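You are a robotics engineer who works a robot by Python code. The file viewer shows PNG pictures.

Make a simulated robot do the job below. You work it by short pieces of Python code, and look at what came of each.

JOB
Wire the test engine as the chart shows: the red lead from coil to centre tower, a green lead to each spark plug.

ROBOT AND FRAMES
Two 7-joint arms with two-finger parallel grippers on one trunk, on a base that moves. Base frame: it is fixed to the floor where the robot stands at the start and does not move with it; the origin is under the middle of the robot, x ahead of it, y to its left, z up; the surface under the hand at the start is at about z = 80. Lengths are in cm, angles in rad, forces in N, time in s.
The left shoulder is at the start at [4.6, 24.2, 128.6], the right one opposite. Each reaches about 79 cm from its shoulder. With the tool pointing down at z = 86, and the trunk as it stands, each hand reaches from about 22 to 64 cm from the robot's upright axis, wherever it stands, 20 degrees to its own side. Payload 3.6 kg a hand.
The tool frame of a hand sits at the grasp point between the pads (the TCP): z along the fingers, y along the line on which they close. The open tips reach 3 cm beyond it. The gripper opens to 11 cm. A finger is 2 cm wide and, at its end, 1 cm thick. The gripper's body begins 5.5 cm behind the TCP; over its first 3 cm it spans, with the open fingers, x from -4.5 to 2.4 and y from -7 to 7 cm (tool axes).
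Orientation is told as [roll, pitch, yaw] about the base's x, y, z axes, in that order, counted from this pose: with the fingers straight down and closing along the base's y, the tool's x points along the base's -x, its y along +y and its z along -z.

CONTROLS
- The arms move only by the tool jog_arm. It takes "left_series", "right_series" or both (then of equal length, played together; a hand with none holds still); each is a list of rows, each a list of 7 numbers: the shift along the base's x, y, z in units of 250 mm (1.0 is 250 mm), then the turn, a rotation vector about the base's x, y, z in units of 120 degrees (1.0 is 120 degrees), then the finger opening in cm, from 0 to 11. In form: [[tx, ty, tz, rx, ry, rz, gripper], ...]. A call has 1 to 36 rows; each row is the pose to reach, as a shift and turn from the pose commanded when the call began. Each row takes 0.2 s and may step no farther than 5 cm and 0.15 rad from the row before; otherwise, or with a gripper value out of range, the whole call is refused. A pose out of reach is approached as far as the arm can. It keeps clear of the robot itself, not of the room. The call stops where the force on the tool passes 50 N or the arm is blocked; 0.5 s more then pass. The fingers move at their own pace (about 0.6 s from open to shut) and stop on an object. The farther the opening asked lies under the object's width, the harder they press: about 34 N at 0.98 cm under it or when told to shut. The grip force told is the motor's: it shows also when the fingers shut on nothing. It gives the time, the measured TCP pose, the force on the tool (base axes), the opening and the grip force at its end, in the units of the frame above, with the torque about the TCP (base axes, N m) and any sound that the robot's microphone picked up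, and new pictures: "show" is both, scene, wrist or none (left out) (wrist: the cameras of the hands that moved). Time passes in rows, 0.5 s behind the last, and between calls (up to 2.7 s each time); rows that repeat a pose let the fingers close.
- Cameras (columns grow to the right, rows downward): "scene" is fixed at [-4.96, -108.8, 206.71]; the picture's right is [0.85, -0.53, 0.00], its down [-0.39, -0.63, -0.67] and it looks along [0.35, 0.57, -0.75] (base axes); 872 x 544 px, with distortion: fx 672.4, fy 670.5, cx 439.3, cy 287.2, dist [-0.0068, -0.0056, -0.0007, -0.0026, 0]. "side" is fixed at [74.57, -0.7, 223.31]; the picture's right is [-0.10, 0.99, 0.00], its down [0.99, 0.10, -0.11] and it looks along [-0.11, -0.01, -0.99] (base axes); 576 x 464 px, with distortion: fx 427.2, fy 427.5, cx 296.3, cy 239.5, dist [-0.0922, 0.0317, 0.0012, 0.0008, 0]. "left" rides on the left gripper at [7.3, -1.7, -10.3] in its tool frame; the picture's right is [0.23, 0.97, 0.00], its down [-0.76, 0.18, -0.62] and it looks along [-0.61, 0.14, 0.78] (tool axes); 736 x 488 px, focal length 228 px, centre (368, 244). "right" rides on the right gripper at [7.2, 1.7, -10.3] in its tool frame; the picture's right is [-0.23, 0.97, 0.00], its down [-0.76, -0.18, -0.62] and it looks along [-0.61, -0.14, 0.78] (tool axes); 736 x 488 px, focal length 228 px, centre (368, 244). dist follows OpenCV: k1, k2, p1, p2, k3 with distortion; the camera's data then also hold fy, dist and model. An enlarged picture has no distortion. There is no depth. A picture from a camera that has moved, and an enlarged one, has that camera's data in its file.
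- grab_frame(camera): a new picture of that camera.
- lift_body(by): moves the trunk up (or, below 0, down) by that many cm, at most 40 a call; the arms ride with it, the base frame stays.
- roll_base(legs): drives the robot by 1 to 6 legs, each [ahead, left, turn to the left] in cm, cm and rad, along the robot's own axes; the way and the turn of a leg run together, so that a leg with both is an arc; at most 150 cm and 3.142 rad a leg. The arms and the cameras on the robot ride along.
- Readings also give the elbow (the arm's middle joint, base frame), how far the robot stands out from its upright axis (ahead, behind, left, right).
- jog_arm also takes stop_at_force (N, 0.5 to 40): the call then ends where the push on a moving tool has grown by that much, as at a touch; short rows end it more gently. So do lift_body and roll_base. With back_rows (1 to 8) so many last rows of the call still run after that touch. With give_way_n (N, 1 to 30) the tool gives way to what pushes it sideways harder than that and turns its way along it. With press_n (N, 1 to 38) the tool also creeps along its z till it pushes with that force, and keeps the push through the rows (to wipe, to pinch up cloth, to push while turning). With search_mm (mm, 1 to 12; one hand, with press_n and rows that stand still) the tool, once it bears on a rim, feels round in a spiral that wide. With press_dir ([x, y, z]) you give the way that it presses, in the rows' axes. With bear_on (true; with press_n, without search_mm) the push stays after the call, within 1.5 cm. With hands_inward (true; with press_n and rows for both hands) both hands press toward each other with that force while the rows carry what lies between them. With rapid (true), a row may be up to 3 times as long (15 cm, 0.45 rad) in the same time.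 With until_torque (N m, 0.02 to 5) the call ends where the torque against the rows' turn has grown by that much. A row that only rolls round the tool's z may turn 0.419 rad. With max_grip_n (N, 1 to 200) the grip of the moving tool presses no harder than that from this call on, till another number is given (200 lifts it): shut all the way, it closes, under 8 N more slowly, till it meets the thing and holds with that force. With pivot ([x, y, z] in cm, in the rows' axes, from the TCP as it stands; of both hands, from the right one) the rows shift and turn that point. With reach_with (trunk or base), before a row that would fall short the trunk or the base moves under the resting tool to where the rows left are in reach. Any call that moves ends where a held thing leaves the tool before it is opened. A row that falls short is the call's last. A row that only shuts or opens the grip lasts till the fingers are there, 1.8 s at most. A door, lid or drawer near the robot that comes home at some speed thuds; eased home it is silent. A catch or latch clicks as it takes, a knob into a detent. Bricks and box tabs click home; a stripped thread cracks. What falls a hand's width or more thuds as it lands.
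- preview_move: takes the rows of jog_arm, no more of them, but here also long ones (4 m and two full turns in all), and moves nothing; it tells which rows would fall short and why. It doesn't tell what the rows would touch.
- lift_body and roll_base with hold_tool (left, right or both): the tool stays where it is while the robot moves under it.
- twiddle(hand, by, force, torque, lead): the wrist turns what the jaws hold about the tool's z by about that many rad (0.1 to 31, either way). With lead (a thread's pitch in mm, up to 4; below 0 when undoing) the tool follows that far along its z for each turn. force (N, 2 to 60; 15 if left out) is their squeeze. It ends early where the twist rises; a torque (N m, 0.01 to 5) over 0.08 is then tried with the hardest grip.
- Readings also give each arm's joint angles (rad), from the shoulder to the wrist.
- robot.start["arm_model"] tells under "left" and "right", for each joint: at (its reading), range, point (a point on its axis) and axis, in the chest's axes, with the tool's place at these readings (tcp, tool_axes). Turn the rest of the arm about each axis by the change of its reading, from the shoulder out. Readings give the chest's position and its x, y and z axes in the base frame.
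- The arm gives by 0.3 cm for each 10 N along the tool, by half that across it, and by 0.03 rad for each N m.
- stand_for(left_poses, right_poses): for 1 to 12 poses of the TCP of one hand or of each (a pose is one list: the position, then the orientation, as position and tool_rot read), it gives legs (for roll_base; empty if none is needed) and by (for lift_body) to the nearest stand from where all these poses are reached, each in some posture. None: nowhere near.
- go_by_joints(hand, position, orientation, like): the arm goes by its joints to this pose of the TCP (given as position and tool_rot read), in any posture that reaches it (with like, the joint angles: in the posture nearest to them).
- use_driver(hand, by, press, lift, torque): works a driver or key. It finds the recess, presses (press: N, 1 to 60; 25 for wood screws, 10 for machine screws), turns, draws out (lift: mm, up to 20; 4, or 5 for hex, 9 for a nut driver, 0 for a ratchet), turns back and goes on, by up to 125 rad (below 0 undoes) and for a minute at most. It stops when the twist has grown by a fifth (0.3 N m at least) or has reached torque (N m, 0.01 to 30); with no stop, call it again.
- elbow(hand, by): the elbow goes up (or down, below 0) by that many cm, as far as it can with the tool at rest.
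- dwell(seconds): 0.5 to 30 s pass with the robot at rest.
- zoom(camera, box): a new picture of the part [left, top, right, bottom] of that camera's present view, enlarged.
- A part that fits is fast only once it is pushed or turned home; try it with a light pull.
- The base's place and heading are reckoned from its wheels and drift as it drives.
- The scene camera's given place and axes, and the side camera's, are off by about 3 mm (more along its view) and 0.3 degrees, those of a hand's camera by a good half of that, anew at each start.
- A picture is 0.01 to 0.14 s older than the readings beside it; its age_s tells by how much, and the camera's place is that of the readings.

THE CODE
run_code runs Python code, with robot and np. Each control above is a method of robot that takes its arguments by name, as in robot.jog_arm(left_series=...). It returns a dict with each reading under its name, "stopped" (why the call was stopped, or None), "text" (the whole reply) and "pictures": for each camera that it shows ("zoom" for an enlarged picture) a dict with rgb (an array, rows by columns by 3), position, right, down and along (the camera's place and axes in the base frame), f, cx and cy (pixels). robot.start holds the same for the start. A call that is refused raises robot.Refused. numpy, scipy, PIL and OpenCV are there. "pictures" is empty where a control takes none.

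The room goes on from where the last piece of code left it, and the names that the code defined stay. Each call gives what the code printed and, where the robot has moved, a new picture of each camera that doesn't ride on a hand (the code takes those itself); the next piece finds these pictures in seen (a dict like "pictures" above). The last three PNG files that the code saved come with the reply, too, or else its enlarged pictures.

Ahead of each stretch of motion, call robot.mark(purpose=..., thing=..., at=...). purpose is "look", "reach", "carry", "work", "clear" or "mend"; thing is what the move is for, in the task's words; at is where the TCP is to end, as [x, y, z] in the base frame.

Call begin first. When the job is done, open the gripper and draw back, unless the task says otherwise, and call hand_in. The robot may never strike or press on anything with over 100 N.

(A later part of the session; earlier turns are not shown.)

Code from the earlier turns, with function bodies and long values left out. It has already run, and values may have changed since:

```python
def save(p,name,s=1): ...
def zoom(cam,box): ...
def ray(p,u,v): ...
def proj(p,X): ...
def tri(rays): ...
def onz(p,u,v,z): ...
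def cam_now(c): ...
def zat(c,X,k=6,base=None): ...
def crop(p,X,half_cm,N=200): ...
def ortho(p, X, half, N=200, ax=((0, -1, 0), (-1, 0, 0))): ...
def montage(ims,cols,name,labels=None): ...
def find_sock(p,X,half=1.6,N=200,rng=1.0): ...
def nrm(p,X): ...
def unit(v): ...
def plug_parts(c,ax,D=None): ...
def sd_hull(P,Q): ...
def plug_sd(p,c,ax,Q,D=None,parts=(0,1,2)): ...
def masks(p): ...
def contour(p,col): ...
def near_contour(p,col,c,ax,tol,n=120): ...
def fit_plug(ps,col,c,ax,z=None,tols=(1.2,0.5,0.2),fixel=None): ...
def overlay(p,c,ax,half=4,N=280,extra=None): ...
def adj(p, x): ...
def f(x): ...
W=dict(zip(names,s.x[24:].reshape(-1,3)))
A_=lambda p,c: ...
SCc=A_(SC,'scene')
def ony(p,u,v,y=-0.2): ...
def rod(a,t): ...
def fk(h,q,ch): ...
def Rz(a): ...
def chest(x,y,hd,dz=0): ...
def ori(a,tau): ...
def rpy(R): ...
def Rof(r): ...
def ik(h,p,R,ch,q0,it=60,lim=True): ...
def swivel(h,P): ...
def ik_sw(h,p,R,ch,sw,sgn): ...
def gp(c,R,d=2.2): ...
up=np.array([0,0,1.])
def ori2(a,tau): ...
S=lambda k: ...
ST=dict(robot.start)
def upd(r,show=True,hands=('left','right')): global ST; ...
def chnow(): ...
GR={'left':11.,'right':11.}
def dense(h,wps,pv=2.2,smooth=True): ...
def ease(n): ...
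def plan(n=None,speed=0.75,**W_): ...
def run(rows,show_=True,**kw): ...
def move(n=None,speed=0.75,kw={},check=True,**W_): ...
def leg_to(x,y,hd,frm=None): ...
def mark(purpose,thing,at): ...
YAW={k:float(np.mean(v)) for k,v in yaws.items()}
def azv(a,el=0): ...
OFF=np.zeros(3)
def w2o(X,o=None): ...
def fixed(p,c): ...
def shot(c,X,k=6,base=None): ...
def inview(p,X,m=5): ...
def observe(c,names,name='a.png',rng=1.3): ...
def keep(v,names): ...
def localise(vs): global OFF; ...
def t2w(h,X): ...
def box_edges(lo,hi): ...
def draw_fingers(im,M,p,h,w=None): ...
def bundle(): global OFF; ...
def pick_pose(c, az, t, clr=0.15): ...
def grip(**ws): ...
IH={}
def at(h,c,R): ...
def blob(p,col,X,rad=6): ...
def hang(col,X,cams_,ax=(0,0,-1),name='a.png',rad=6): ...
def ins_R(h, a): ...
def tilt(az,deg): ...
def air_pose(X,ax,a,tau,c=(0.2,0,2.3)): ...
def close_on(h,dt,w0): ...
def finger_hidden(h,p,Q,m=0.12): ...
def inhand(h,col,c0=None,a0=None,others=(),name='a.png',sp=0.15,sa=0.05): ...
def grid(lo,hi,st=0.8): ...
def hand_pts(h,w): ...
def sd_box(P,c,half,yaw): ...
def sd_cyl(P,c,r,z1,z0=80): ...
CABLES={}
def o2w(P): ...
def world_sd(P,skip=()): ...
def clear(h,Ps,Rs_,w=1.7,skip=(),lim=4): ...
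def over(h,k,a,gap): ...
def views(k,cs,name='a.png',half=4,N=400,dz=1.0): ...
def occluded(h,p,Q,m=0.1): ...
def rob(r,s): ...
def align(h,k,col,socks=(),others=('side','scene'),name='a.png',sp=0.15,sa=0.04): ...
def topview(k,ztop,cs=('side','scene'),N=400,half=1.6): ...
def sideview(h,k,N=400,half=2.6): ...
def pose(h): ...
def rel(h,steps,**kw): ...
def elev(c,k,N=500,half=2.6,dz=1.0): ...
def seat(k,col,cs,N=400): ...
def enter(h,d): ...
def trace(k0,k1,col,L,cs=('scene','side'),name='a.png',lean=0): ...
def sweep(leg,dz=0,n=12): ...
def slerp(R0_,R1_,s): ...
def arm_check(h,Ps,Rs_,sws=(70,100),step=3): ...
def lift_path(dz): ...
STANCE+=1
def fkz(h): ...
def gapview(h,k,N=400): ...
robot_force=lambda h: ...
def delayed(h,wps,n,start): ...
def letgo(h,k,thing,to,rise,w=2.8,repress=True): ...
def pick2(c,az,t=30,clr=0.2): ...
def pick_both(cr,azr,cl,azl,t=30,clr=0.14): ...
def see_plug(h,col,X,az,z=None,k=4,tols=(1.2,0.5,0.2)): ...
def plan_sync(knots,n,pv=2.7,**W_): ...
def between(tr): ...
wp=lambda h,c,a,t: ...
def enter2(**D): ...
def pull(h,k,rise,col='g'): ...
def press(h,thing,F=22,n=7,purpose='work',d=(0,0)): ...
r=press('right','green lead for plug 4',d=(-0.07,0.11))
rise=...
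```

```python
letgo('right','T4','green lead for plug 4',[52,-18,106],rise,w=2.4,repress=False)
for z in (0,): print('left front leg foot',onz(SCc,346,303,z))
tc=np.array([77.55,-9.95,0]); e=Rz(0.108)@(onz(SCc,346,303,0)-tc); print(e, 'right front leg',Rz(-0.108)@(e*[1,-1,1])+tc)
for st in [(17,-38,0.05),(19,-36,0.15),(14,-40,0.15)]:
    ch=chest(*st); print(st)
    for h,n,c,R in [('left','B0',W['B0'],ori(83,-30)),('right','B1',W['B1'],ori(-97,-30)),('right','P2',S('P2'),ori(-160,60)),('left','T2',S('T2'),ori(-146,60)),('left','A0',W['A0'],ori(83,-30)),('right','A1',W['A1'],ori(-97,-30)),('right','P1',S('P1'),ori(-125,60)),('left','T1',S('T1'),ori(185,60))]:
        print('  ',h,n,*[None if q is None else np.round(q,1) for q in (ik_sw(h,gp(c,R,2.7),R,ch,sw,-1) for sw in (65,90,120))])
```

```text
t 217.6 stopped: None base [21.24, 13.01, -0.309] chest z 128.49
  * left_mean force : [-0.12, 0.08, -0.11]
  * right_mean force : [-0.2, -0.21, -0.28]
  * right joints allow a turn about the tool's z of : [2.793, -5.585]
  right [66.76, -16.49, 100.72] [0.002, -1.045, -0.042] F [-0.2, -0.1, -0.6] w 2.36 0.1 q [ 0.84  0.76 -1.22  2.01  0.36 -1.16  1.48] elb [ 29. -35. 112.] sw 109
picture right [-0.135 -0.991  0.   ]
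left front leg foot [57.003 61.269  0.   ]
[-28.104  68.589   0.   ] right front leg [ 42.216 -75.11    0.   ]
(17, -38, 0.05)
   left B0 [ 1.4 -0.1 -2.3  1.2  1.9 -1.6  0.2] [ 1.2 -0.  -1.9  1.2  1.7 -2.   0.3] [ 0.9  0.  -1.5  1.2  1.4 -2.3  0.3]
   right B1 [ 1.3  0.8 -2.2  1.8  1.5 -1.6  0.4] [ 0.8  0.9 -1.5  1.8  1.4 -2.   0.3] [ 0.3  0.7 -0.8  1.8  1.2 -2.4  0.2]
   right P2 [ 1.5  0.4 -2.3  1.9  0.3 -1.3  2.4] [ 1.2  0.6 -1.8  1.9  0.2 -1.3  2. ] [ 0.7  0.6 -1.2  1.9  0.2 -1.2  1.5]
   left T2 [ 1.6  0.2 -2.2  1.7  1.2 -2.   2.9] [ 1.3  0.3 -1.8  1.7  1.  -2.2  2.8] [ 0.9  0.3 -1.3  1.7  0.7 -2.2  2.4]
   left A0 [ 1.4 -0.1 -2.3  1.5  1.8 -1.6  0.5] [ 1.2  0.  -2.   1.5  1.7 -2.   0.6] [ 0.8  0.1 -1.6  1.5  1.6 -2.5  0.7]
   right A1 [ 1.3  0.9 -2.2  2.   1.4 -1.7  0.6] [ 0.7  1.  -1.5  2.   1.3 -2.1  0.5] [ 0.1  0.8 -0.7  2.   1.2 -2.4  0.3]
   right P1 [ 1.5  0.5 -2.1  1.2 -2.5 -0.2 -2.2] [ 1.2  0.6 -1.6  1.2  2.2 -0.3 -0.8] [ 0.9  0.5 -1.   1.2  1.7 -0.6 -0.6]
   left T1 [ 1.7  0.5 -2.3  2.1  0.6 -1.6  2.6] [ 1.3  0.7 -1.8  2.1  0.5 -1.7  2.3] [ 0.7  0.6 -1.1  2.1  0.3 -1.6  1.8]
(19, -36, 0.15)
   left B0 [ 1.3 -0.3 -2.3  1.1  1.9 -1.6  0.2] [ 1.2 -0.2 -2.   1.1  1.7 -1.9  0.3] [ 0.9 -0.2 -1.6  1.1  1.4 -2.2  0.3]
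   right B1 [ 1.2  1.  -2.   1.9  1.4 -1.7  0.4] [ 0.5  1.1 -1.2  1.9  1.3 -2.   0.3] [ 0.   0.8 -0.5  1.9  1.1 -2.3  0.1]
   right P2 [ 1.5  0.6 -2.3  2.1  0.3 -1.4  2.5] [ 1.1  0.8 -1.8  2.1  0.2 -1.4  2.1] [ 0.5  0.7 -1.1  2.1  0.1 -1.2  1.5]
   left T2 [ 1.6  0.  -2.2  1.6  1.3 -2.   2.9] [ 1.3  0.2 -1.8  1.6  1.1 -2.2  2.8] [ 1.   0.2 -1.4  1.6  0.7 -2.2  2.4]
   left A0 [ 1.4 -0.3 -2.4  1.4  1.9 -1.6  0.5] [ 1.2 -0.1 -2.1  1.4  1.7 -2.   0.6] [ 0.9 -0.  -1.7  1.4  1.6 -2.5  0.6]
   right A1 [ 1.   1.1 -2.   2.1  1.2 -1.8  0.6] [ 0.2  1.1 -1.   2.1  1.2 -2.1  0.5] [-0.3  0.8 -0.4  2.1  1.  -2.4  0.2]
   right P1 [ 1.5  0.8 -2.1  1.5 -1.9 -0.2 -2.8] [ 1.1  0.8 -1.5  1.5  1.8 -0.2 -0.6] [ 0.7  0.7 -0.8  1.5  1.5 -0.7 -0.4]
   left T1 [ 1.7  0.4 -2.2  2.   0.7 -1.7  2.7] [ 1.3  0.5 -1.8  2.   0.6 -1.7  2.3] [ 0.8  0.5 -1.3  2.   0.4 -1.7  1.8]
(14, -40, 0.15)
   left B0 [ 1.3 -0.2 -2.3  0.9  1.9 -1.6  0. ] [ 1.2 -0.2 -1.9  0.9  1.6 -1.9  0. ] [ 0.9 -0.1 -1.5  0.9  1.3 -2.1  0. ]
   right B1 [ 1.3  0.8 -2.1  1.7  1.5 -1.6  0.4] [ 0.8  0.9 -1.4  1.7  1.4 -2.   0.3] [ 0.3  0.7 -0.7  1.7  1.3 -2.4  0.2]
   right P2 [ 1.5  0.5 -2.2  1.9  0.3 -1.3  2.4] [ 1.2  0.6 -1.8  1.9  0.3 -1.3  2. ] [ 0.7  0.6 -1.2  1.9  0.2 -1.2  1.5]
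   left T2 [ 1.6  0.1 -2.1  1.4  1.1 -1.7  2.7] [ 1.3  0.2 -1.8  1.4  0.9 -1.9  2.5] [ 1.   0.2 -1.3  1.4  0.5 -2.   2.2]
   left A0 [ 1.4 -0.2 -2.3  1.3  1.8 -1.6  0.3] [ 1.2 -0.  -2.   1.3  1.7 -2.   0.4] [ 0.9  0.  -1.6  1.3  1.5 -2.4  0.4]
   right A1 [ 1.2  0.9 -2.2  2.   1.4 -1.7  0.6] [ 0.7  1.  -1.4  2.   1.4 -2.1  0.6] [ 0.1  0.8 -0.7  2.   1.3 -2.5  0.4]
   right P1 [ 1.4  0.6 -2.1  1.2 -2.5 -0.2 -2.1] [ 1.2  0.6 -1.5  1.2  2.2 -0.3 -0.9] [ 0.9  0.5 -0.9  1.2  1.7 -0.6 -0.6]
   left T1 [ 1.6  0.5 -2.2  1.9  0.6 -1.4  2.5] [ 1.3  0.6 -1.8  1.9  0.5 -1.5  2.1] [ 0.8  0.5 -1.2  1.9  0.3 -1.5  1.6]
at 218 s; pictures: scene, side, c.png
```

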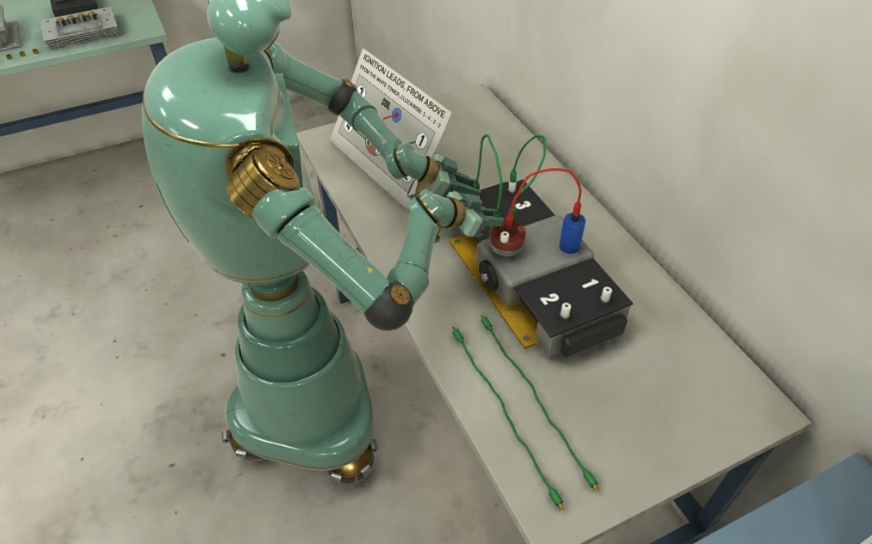

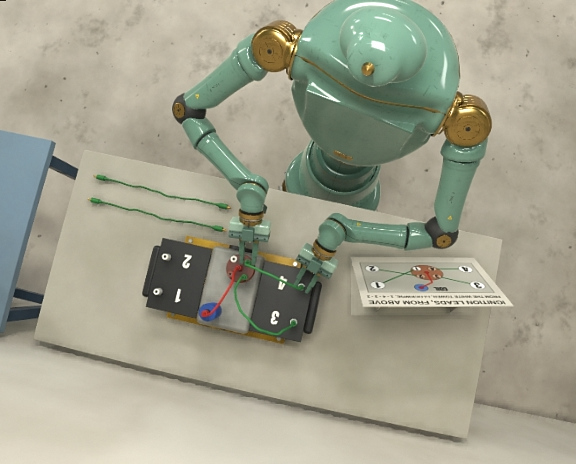

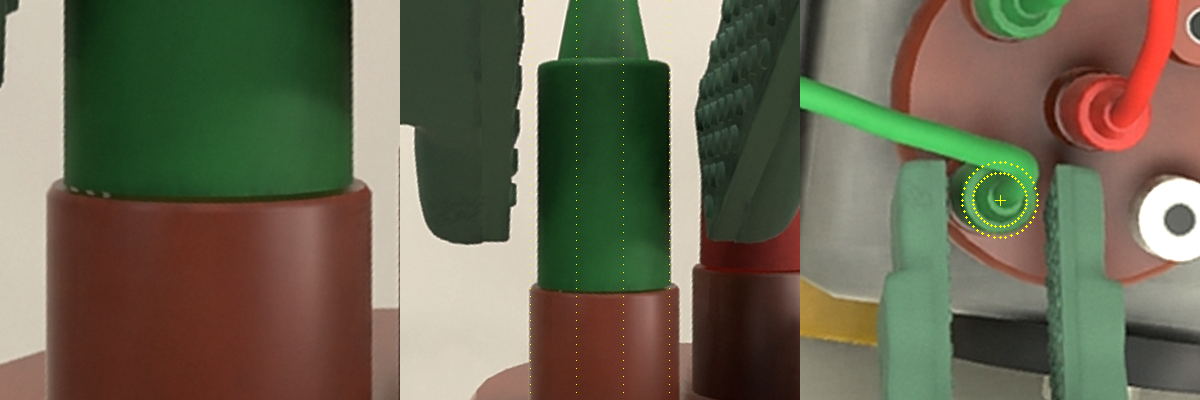

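```python
p,R=pose('left'); p2,R2=pose('right')
rows,tr=plan_sync([0.3,1],15,left=[(p-R[:,2]*5,R,3.2),(np.array([57,11,100.]),ori(120,15),3.6)],right=[(p2-R2[:,2]*5,R2,2.4),(np.array([48,-29,101.]),ori(-150,15),3.6)])
t=robot.preview_move(**rows)['text']; print(t)
for h in tr: clear(h,*tr[h],w=GR[h])
if t.startswith('every'):
    r=run(rows)
    CABLES['4']=trace('T4','P4','g',40,('scene','side'))
    leg=leg_to(14,-40,0.11); print(leg); sweep(leg,n=20)
```

```text
left max step 2.07 0.134
right max step 2.66 0.13
every row is in reach
left clearance [('fing-P4', 0.5)]
right clearance [('fing-T4', 0.3), ('fing-TC', 0.8), ('fing-T1', 1.4), ('fing-cableR', 2.0), ('fing-cap', 2.2), ('fing-T3', 3.3)]
t 221.0 stopped: None base [21.24, 13.01, -0.309] chest z 128.68
  * left joints allow a turn about the tool's z of : [4.363, -1.571]
  * right joints allow a turn about the tool's z of : [2.618, -3.316]
  left [56.93, 10.88, 99.94] [0.006, -0.266, -1.049] F [-0.3, 0.6, 0.0] w 3.4 0.0 q [ 1.1   0.65 -1.39  2.27  1.54 -1.86  1.39] elb [ 60.  43. 115.] sw 108
  right [48.14, -28.9, 101.03] [0.005, -0.266, 0.519] F [-0.3, -0.8, -0.3] w 3.62 0.1 q [ 1.13  1.35 -1.32  2.15  1.73 -1.36  0.36] elb [ 18. -43. 124.] sw 88
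[[69.3, -15.5, 101.6], [69.9, -15.4, 106.6], [70.8, -13.6, 111.1], [71.8, -9.8, 114.1], [73.4, -5.2, 114.3], [74.7, -1.5, 111.5], [75.1, -0.1, 106.8], [75.0, 0.1, 101.8], [74.9, 0.7, 96.8]]
[-1.952646862615655, -53.86012759060347, 0.419]
left ends [ 47.547 -27.388 100.009]
left clearance []
right ends [ 55.622 -67.455 101.041]
right clearance []
at 221 s; pictures: scene, side, a.png
```

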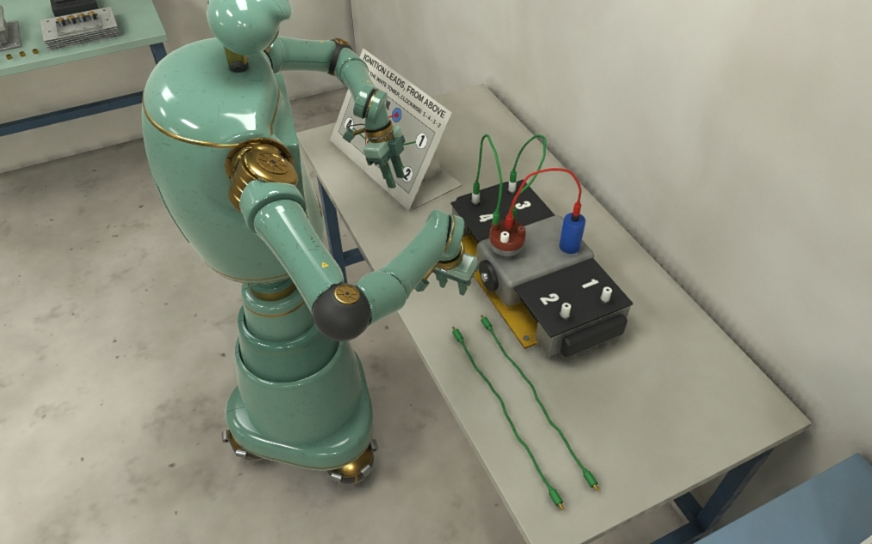

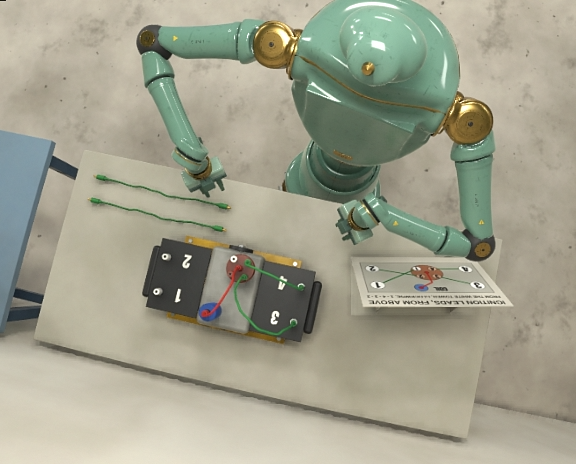

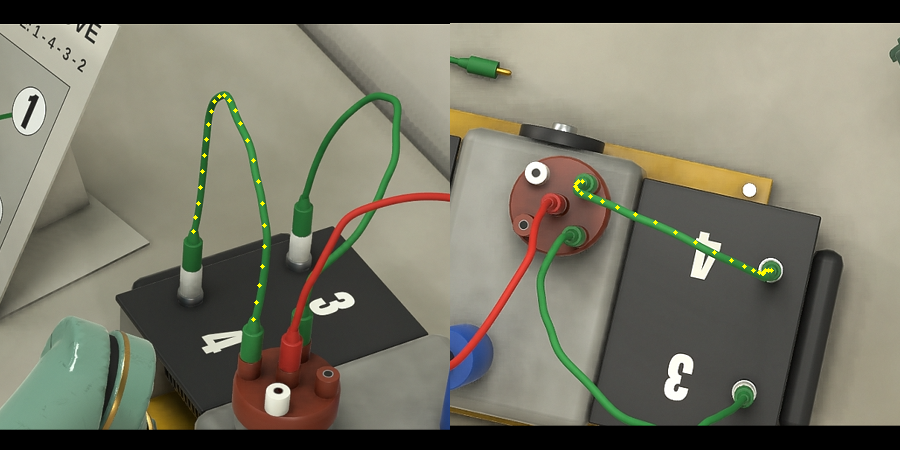

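```python
mark('reach','green lead for plug 2',w2o(W['B1'])+[0,1.3,2.4])
r=upd(robot.roll_base(legs=[leg])); STANCE+=1
v7,b7=observe('left',['A0','B0','B1','A1','P2','T1'],'a.png',rng=2.0)
v8,b8=observe('right',['A0','B0','A1','B1','P2','P1'],'b.png',rng=2.0)
montage([b7['rgb'],b8['rgb']],2,'c.png')
```

```text
t 224.9 stopped: None base [13.81, -39.73, 0.083] chest z 128.6
  left [47.63, -27.76, 99.86] [0.002, -0.266, -0.654] F [0.0, 0.1, -0.3] w 3.4 0.1 q [ 1.1   0.65 -1.39  2.27  1.54 -1.86  1.39] elb [ 38.   4. 115.] sw 108
  right [54.64, -67.95, 101.07] [0.003, -0.262, 0.921] F [-0.1, 0.2, 0.2] w 3.62 0.2 q [ 1.13  1.35 -1.32  2.15  1.74 -1.37  0.36] elb [ 32. -92. 125.] sw 88
A0 [-0.144 -0.893] 0.006; B0 [-0.165 -1.016] 0.009; B1 [-0.739 -0.787] 0.015; A1 [-0.703 -0.671] 0.01; P2 [ 1.406 -1.406] 0.206; T1 [-0.799 -1.519] 1.983; 
A0 [-0.441 -0.661] 0.011; B0 [-0.403 -0.781] 0.012; B1 [-0.738  0.197] 0.08; P2 [ 1.519 -1.271] 0.196; P1 [ 0.011 -1.204] 0.194;
at 225 s; pictures: scene, side, a.png, b.png, c.png
```

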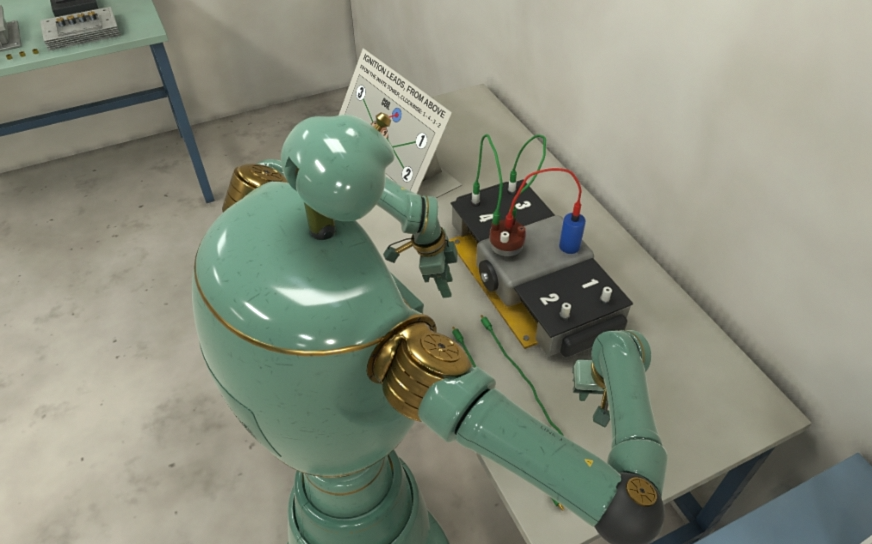

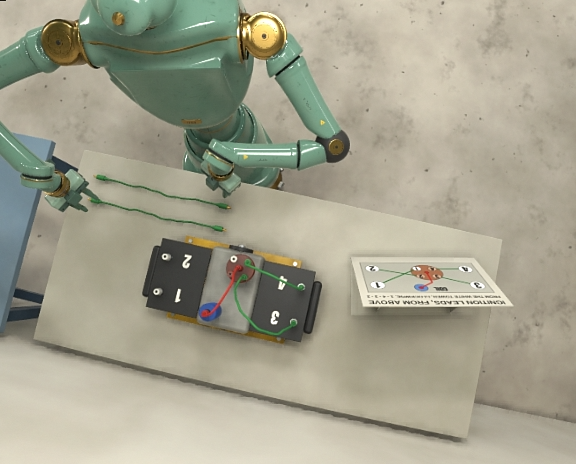

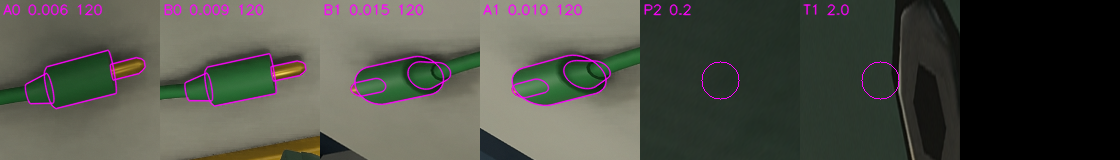

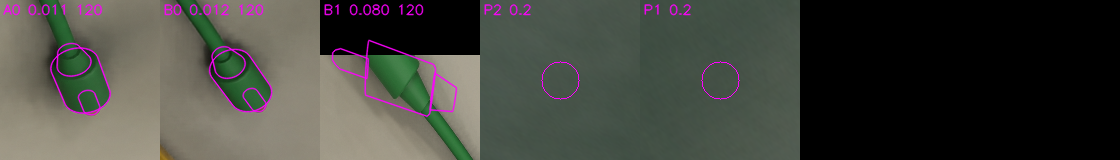

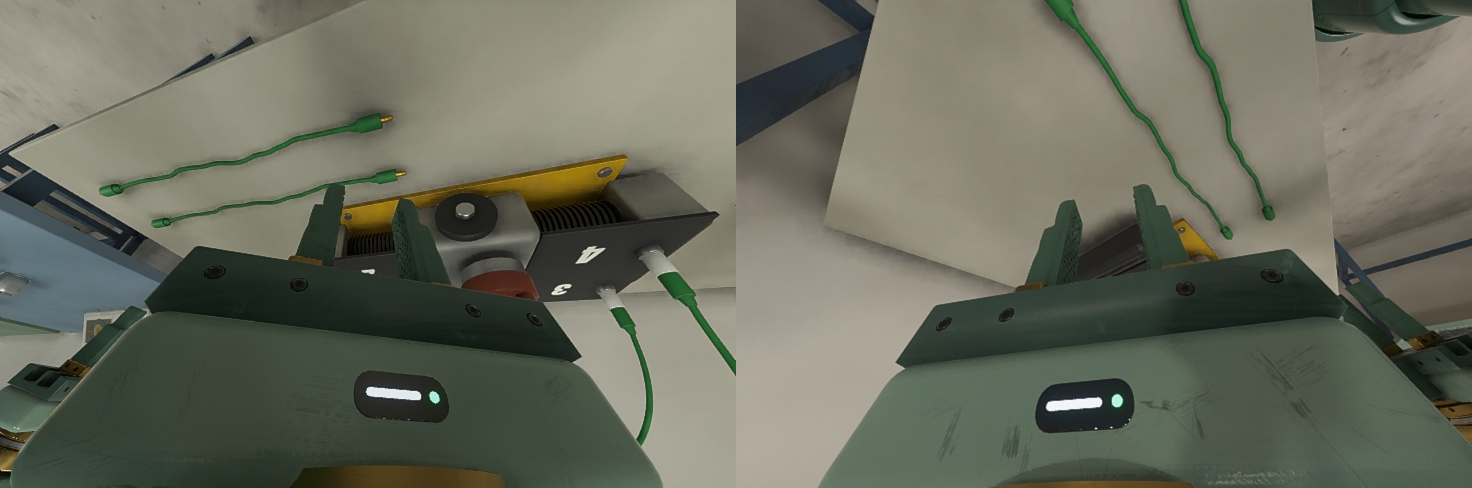

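```python
keep(v7,['A0','B0','B1','A1']); keep(v8,['A0','B0']); localise([v7,v8])
dy=np.degrees(OFF[2])
pgr,Rgr=pick2(w2o(W['B1']),YAW['B1']+dy); pgl,Rgl=pick2(w2o(W['B0']),YAW['B0']+dy)
rows,tr=plan_sync([0.8,1],20,left=[(pgl+[-1.5,0,8],Rgl,3.6),(pgl+[0,0,3.5],Rgl,3.6)],right=[(pgr+[0,0,8],Rgr,3.6),(pgr+[0,0,3.5],Rgr,3.6)])
t=robot.preview_move(**rows)['text']; print(t)
for h in tr: clear(h,*tr[h],w=3.6); arm_check(h,*tr[h],sws=(70,100),step=7)
clear('left',[pgl],[Rgl],w=3.6)
if t.startswith('every'):
    r=run(rows)
    cr,azr,im1=see_plug('right','g',w2o(W['B1']),YAW['B1']+dy)
    cl,azl,im2=see_plug('left','g',w2o(W['B0']),YAW['B0']+dy); print(cr-w2o(W['B1']),cl-w2o(W['B0']))
    montage([im1,im2],2,'a.png'); save(shot('side',[60,-35,92],5),'b.png')
```

```text
OFF [-0.259 -1.939 -0.025] res [-0.2 -1.7  0.5 -1.2 -0.   0.4 -0.4  0.4 -2.1  0.1 -1.5  0.1]
left max step 1.4 0.116
right max step 1.33 0.083
every row is in reach
left clearance [('body-engine', 1.9), ('fing-engine', 3.6), ('fing-table', 3.7)]
left sw 70 [[2.0, 1.7, -1.3, 1.1], [1.4, 2.0, -1.8, 0.4], [1.1, 1.9, -1.8, 0.2]] []
left sw 100 [[2.0, 1.7, -1.9, 1.1], [1.4, 1.8, -2.3, 0.5], [1.1, 1.6, -2.1, 0.2]] []
right clearance [('fing-table', 3.7)]
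right sw 70 [[2.1, 1.7, -1.3, 0.3], [2.0, 1.7, -1.8, 0.4], [1.8, 1.6, -1.8, 0.4]] []
right sw 100 [[2.1, 1.8, -1.8, 0.4], [2.0, 1.7, -2.3, 0.5], [1.8, 1.5, -2.3, 0.4]] []
left clearance [('fing-table', 0.2), ('body-engine', 1.3), ('fing-engine', 3.6)]
t 229.2 stopped: None base [13.81, -39.71, 0.081] chest z 128.51
  * left joints allow a turn about the tool's z of : [3.142, -2.793]
  * right joints allow a turn about the tool's z of : [2.618, -3.316]
  left [57.48, -31.96, 86.58] [-0.002, 0.527, -1.714] F [0.3, -0.6, 0.0] w 3.4 0.1 q [ 1.1  -0.05 -1.66  1.11  1.59 -2.17  0.22] elb [ 43. -17. 112.] sw 104
  right [51.67, -73.2, 86.91] [0.0, 0.522, 1.43] F [-1.3, 0.3, -0.7] w 3.62 0.1 q [ 1.03  0.95 -1.63  1.83  1.55 -2.01  0.36] elb [ 39. -85. 116.] sw 84
right plug [ 51.103 -74.634  80.838] -98.6 0.006
left plug [ 57.962 -30.752  80.843] 81.4 0.008
[-0.326 -0.212 -0.   ] [ 0.165 -0.239  0.   ]
at 229 s; pictures: scene, side, a.png, b.png
```

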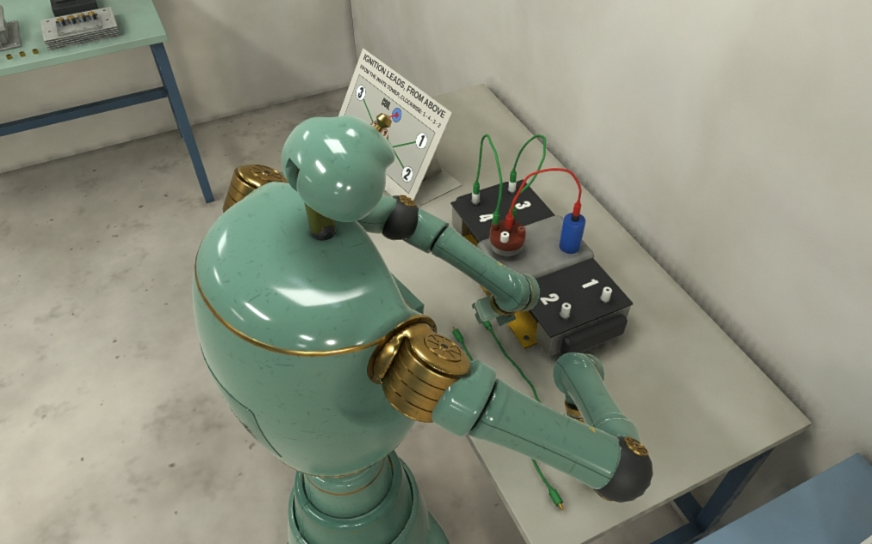

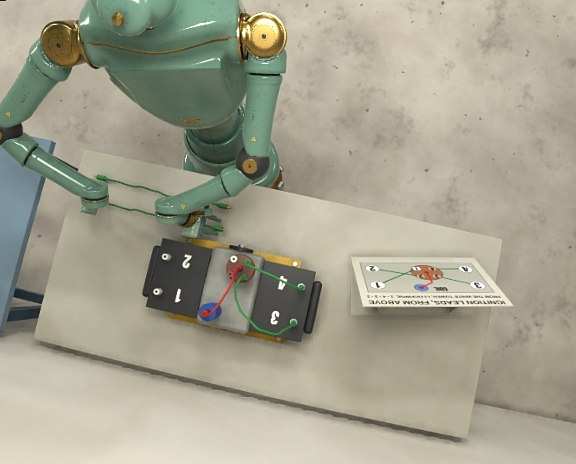

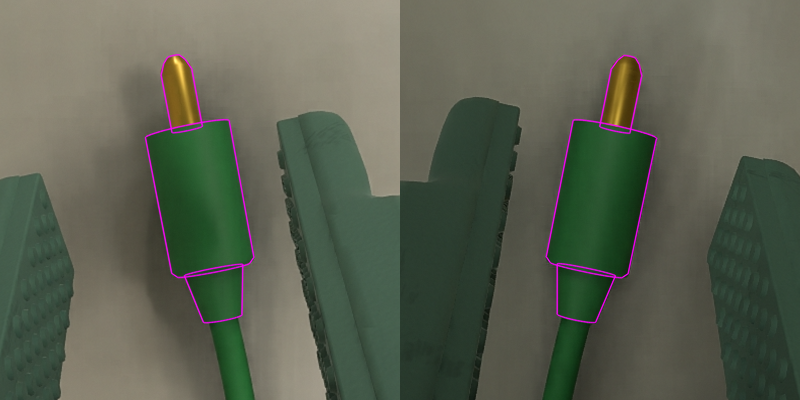

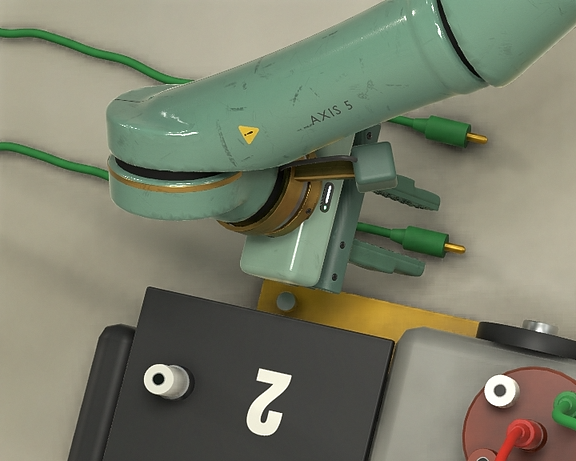

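```python
pick_both(cr,azr,cl,azl)
if GR['left']==0:
    pr,Rr=over('right','P2',-155,0.9)
    rows,tr=plan_sync([0.25,0.6,0.9,1],30,left=[wp('left',[55,-31,89],86,0),wp('left',[56,-27,101],130,36),wp('left',[61,-25,107],172,57),wp('left',[62,-25,108],182,60)],
      right=[wp('right',[52,-69,89],-102,0),wp('right',[59,-55,98],-130,36),(pr+[-1,-1,2.5],Rr),(pr,Rr)])
    print(robot.preview_move(**rows)['text']); between(tr)
    for h in tr: clear(h,*tr[h]); arm_check(h,*tr[h],sws=(80,115),step=6)
    clear('right',[pr-2.3*up],[Rr],w=2.8)
```

```text
t 231.5 stopped: None base [13.81, -39.71, 0.081] chest z 128.51
  * left joints allow a turn about the tool's z of : [2.967, -2.967]
  * right joints allow a turn about the tool's z of : [2.618, -3.316]
  right [51.42, -73.3, 83.06] [-0.002, 0.524, 1.418] F [-1.3, -0.8, 4.7] w 3.66 0.1 q [ 0.96  0.9  -1.64  1.72  1.46 -1.92  0.32] elb [ 39. -84. 115.] sw 84
  left [57.47, -32.12, 83.19] [0.006, 0.523, -1.719] F [0.7, -0.2, -0.3] w 3.4 0.1 q [ 1.04 -0.1  -1.68  0.98  1.46 -2.03  0.11] elb [ 42. -19. 111.] sw 105
right plug [ 51.145 -74.666  80.838] -98.5 0.009
in tool [0.156 0.092 2.612] want [ 0.013 -0.     2.765]
left plug [ 58.019 -30.721  80.843] 81.5 0.005
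in tool [0.044 0.219 2.896] want [ 0.013 -0.     2.765]
t 232.0 stopped: None base [13.81, -39.71, 0.081] chest z 128.51
  * left_mean force : [0.35, -0.31, 0.0]
  * right_mean force : [-1.25, -0.25, 4.98]
  * left joints allow a turn about the tool's z of : [2.967, -2.967]
  * right joints allow a turn about the tool's z of : [2.618, -3.316]
  right [51.44, -73.18, 83.02] [-0.001, 0.526, 1.419] F [-0.4, 0.1, 4.2] w 1.57 34.3 q [ 0.96  0.9  -1.64  1.72  1.46 -1.92  0.32] elb [ 39. -84. 115.] sw 84
  left [57.48, -32.11, 83.15] [0.005, 0.524, -1.719] F [-1.3, 0.2, 0.1] w 1.52 34.1 q [ 1.04 -0.1  -1.68  0.98  1.46 -2.03  0.11] elb [ 42. -19. 111.] sw 105
right in hand [0.21  0.05  2.663] angle 59.5 side 1.0 tip [2.647 0.098 4.1  ] shift [0. 0. 0.] [150]
left in hand [0.053 0.1   2.887] angle 60.2 side 0.5 tip [2.508 0.126 4.295] shift [0. 0. 0.] [150]
left max step 1.76 0.134
right max step 2.24 0.108
every row is in reach
hand gap min 10.1 cable need [39.7, 39.4, 38.4, 36.9, 35.3, 33.8, 32.5, 31.6, 31.0, 30.1, 29.2, 28.6, 28.7, 29.0, 29.1]
left clearance [('fing-table', 0.2), ('body-engine', 1.4)]
left sw 80 [[1.3, 1.7, -1.7, 0.1], [1.8, 1.7, -1.2, 0.3], [2.2, 1.1, -0.9, 1.1], [2.3, 0.8, -1.6, 2.2], [2.3, 0.9, -1.9, 2.4]] []
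left sw 115 [[1.3, 1.5, -2.1, 0.2], [1.8, 1.6, -1.8, 0.3], [2.2, 1.3, -1.4, 0.8], [2.3, 0.7, -1.8, 1.7], [2.3, 0.7, -2.0, 2.0]] []
right clearance [('fing-table', 0.0), ('fing-P2', 2.9)]
right sw 80 [[1.9, 1.5, -1.7, 0.3], [2.1, 1.6, -1.2, 0.2], [2.2, 1.0, -0.8, 0.9], [2.0, 0.3, -1.1, 2.0], [1.9, 0.3, -1.1, 2.0]] []
right sw 115 [[1.9, 1.4, -2.3, 0.2], [2.1, 1.6, -1.8, 0.2], [2.2, 1.2, -1.3, 0.6], [2.0, 0.4, -1.1, 1.3], [1.9, 0.3, -1.1, 1.4]] []
right clearance [('fing-P2', 0.7)]
at 232 s; pictures: scene, side, a.png, b.png
```

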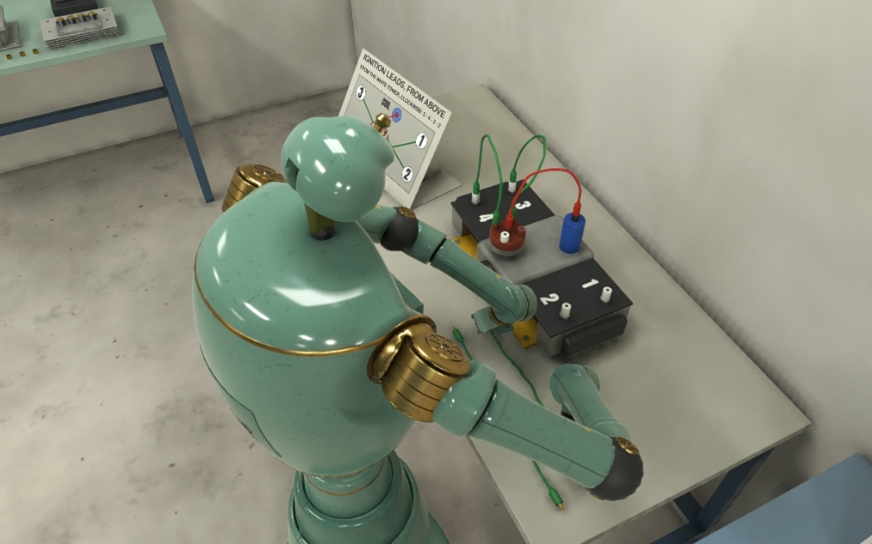

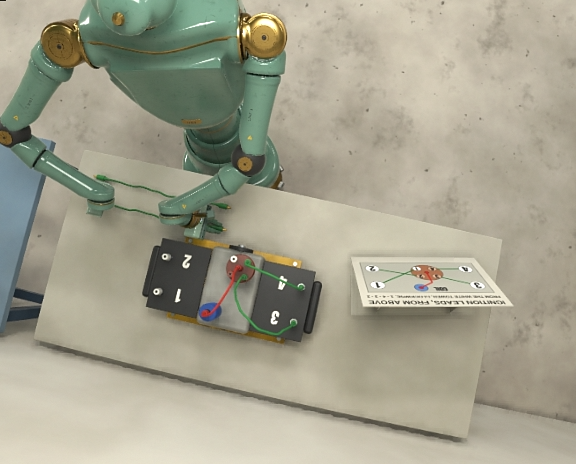

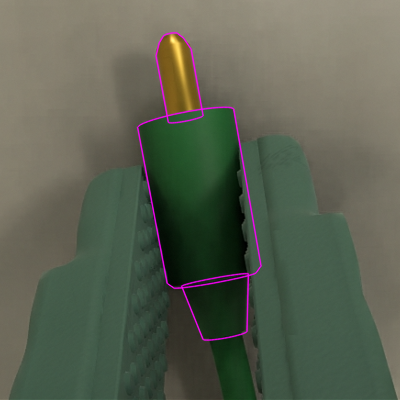

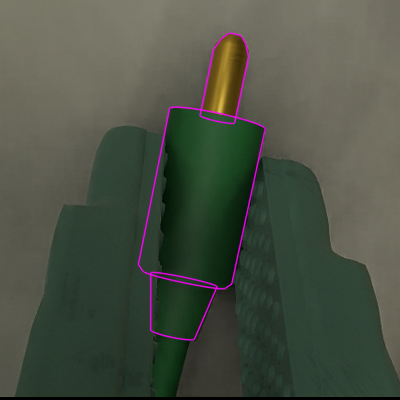

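```python
mark('carry','green lead for plug 2',pr)
r=run(rows)
dr,ar=align('right','P2','g',['P2','P1'],name='b.png')
inhand('left','g',others=('side','scene'),name='c.png',sp=0.1,sa=0.03)
montage(topview('P2',W['P2'][2]+dr[2]+4.15)+[sideview('right','P2')],3,'a.png')
```

```text
t 238.5 stopped: None base [13.81, -39.71, 0.081] chest z 128.67
  * left joints allow a turn about the tool's z of : [5.934, -2.094]
  * right joints allow a turn about the tool's z of : [2.618, -5.585]
  left [59.59, -25.1, 109.3] [0.002, -1.045, 0.028] F [0.1, 0.2, -0.3] w 1.52 33.8 q [ 0.69  0.46 -0.95  2.28  0.58 -1.99  1.63] elb [ 33.  -2. 106.] sw 134
  right [67.35, -45.01, 98.4] [-0.032, -1.033, 0.471] F [-0.3, -0.2, -1.0] w 1.52 34.3 q [ 0.71  0.61 -1.1   1.9   0.34 -1.09  1.25] elb [ 39. -77. 108.] sw 120
P2 [-0.136 -0.2  ] 7.2; P1 [-0.008 -0.248] 10.5; 
 right in hand [ 0.185 -0.017  2.659] 59.5 -0.7 delta [0.125 0.203 0.   ] [150, 70, 50] | tip-socket [0.257 0.125 0.999] axis [ 0.007 -0.028 -1.   ]
left in hand [0.087 0.099 2.794] angle 61.1 side 0.3 tip [2.565 0.115 4.159] shift [-0.192 -0.008 -0.026] [150, 104, 52]
picture right [ 0.334 -0.942  0.   ]
at 238 s; pictures: scene, side, b.png, c.png, a.png
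```

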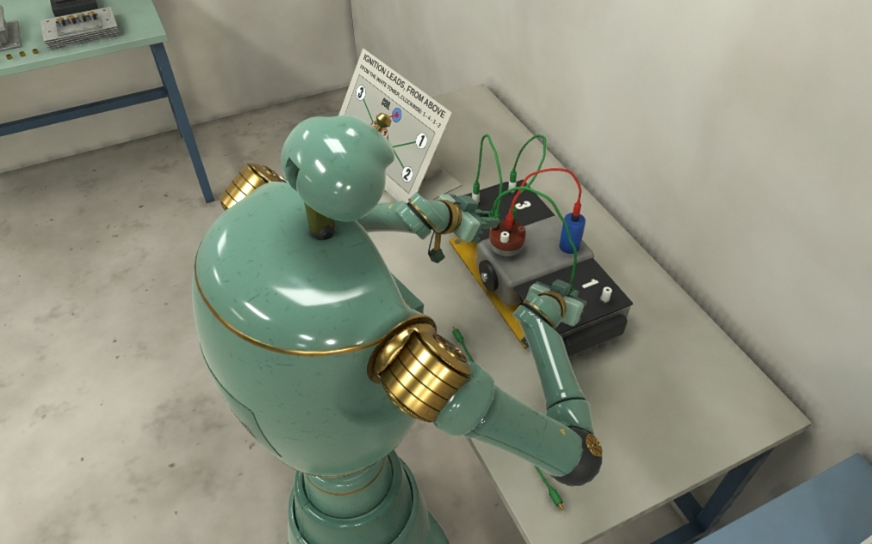

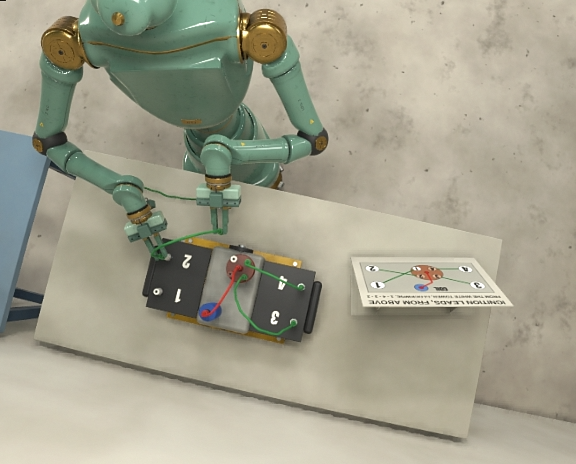

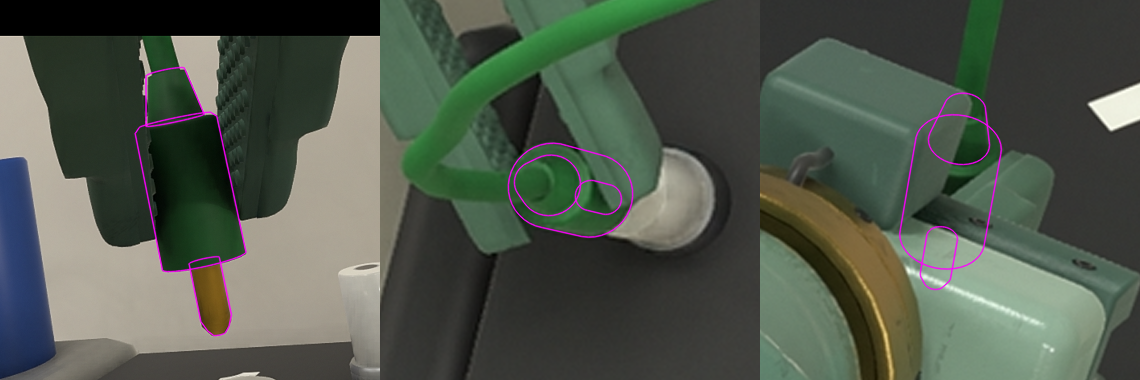

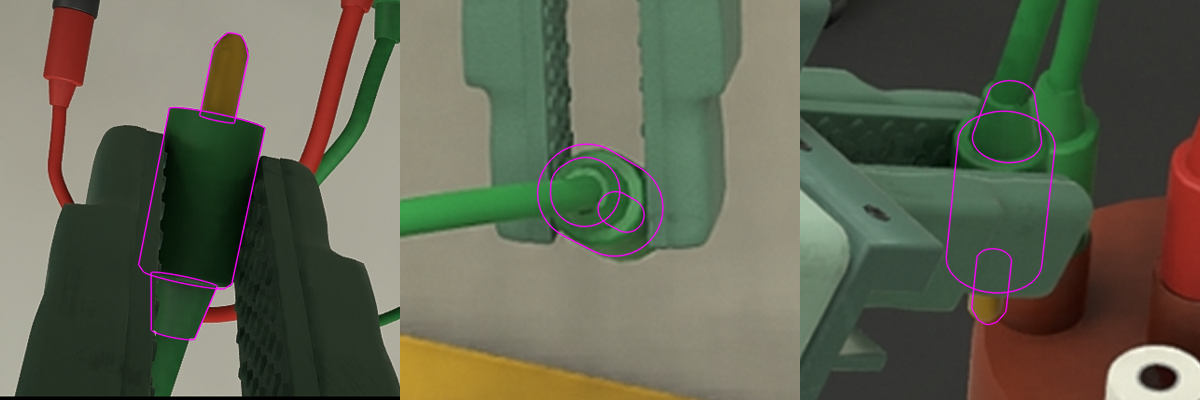

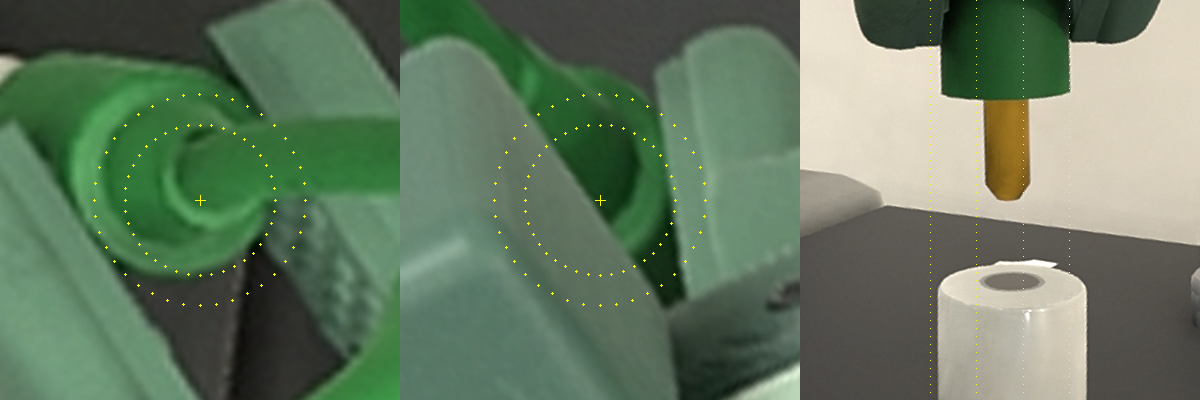

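```python
def enter3(**D):
    rows={}
    for h,(d,a) in D.items():
        p,R=pose(h); w=np.cross(a,-up)*0.8; s=-np.cross(w,R@(IH[h][0]+2.83*IH[h][1]))
        rows[h+'_series']=[[*((s*k-np.array(d)*[k,k,b])/25),*(w*k/np.radians(120)),GR[h]] for k,b in((0.7,0.1),(1,0.4),(1,0.72))]
    return run(rows)
r=enter3(right=([0.24,0.13,1.0],ar))
dr,ar=align('right','P2','g',['P2','P1'],name='b.png')
montage(topview('P2',W['P2'][2]+dr[2]+4.15)+[sideview('right','P2')],3,'c.png')
if np.linalg.norm(dr[:2])<0.2:
    r=press('right','green lead for plug 2',d=-0.7*dr[:2])
    if 'snap' in str(r.get('heard')): rise=pull('right','P2',1.2*ST['right_force'][2]/20)
    else: montage([sideview('right','P2')],1,'a.png')
```

```text
t 239.5 stopped: None base [13.81, -39.71, 0.081] chest z 128.67
  * right joints allow a turn about the tool's z of : [2.618, -5.585]
  right [67.13, -45.26, 97.58] [0.011, -1.041, 0.428] F [0.4, 0.1, -0.3] w 1.52 33.6 q [ 0.69  0.62 -1.09  1.89  0.31 -1.05  1.26] elb [ 38. -78. 107.] sw 120
P2 [ 0.024 -0.232] 4.2; P1 [ 0.424 -0.28 ] 7.7; 
 right in hand [0.151 0.005 2.754] 60.6 -0.3 delta [ 0.099  0.316 -0.062] [150, 65, 56] | tip-socket [-0.085 -0.089  0.126] axis [-0.015 -0.006 -1.   ]
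picture right [ 0.349 -0.937  0.   ]
t 241.1 stopped: None base [13.81, -39.71, 0.081] chest z 128.7
  * left_mean force : [0.28, -0.25, -0.29]
  * right_mean force : [-2.01, -3.09, 12.88]
  * right joints allow a turn about the tool's z of : [2.618, -5.585]
  * heard : snap
  right [67.06, -45.11, 95.89] [0.008, -1.056, 0.431] F [-2.0, -3.1, 16.7] w 1.52 34.6 q [ 0.65  0.6  -1.09  1.84  0.23 -0.99  1.26] elb [ 38. -77. 106.] sw 121
t 242.7 stopped: None base [13.81, -39.71, 0.081] chest z 128.63
  * right joints allow a turn about the tool's z of : [2.618, -5.585]
  right [67.21, -45.09, 96.02] [0.009, -1.04, 0.43] F [-2.4, -2.1, -0.6] w 1.52 34.0 q [ 0.66  0.6  -1.09  1.85  0.26 -1.01  1.25] elb [ 38. -77. 106.] sw 121
t 243.3 stopped: None base [13.81, -39.71, 0.083] chest z 128.6
  * right joints allow a turn about the tool's z of : [2.618, -5.585]
  right [67.23, -45.1, 96.03] [0.012, -1.033, 0.428] F [-0.6, -0.1, -6.6] w 1.52 34.7 q [ 0.66  0.6  -1.09  1.85  0.27 -1.01  1.25] elb [ 38. -77. 107.] sw 121
rise 1.1320000000000001
at 244 s; pictures: scene, side, b.png, c.png, a.png
```

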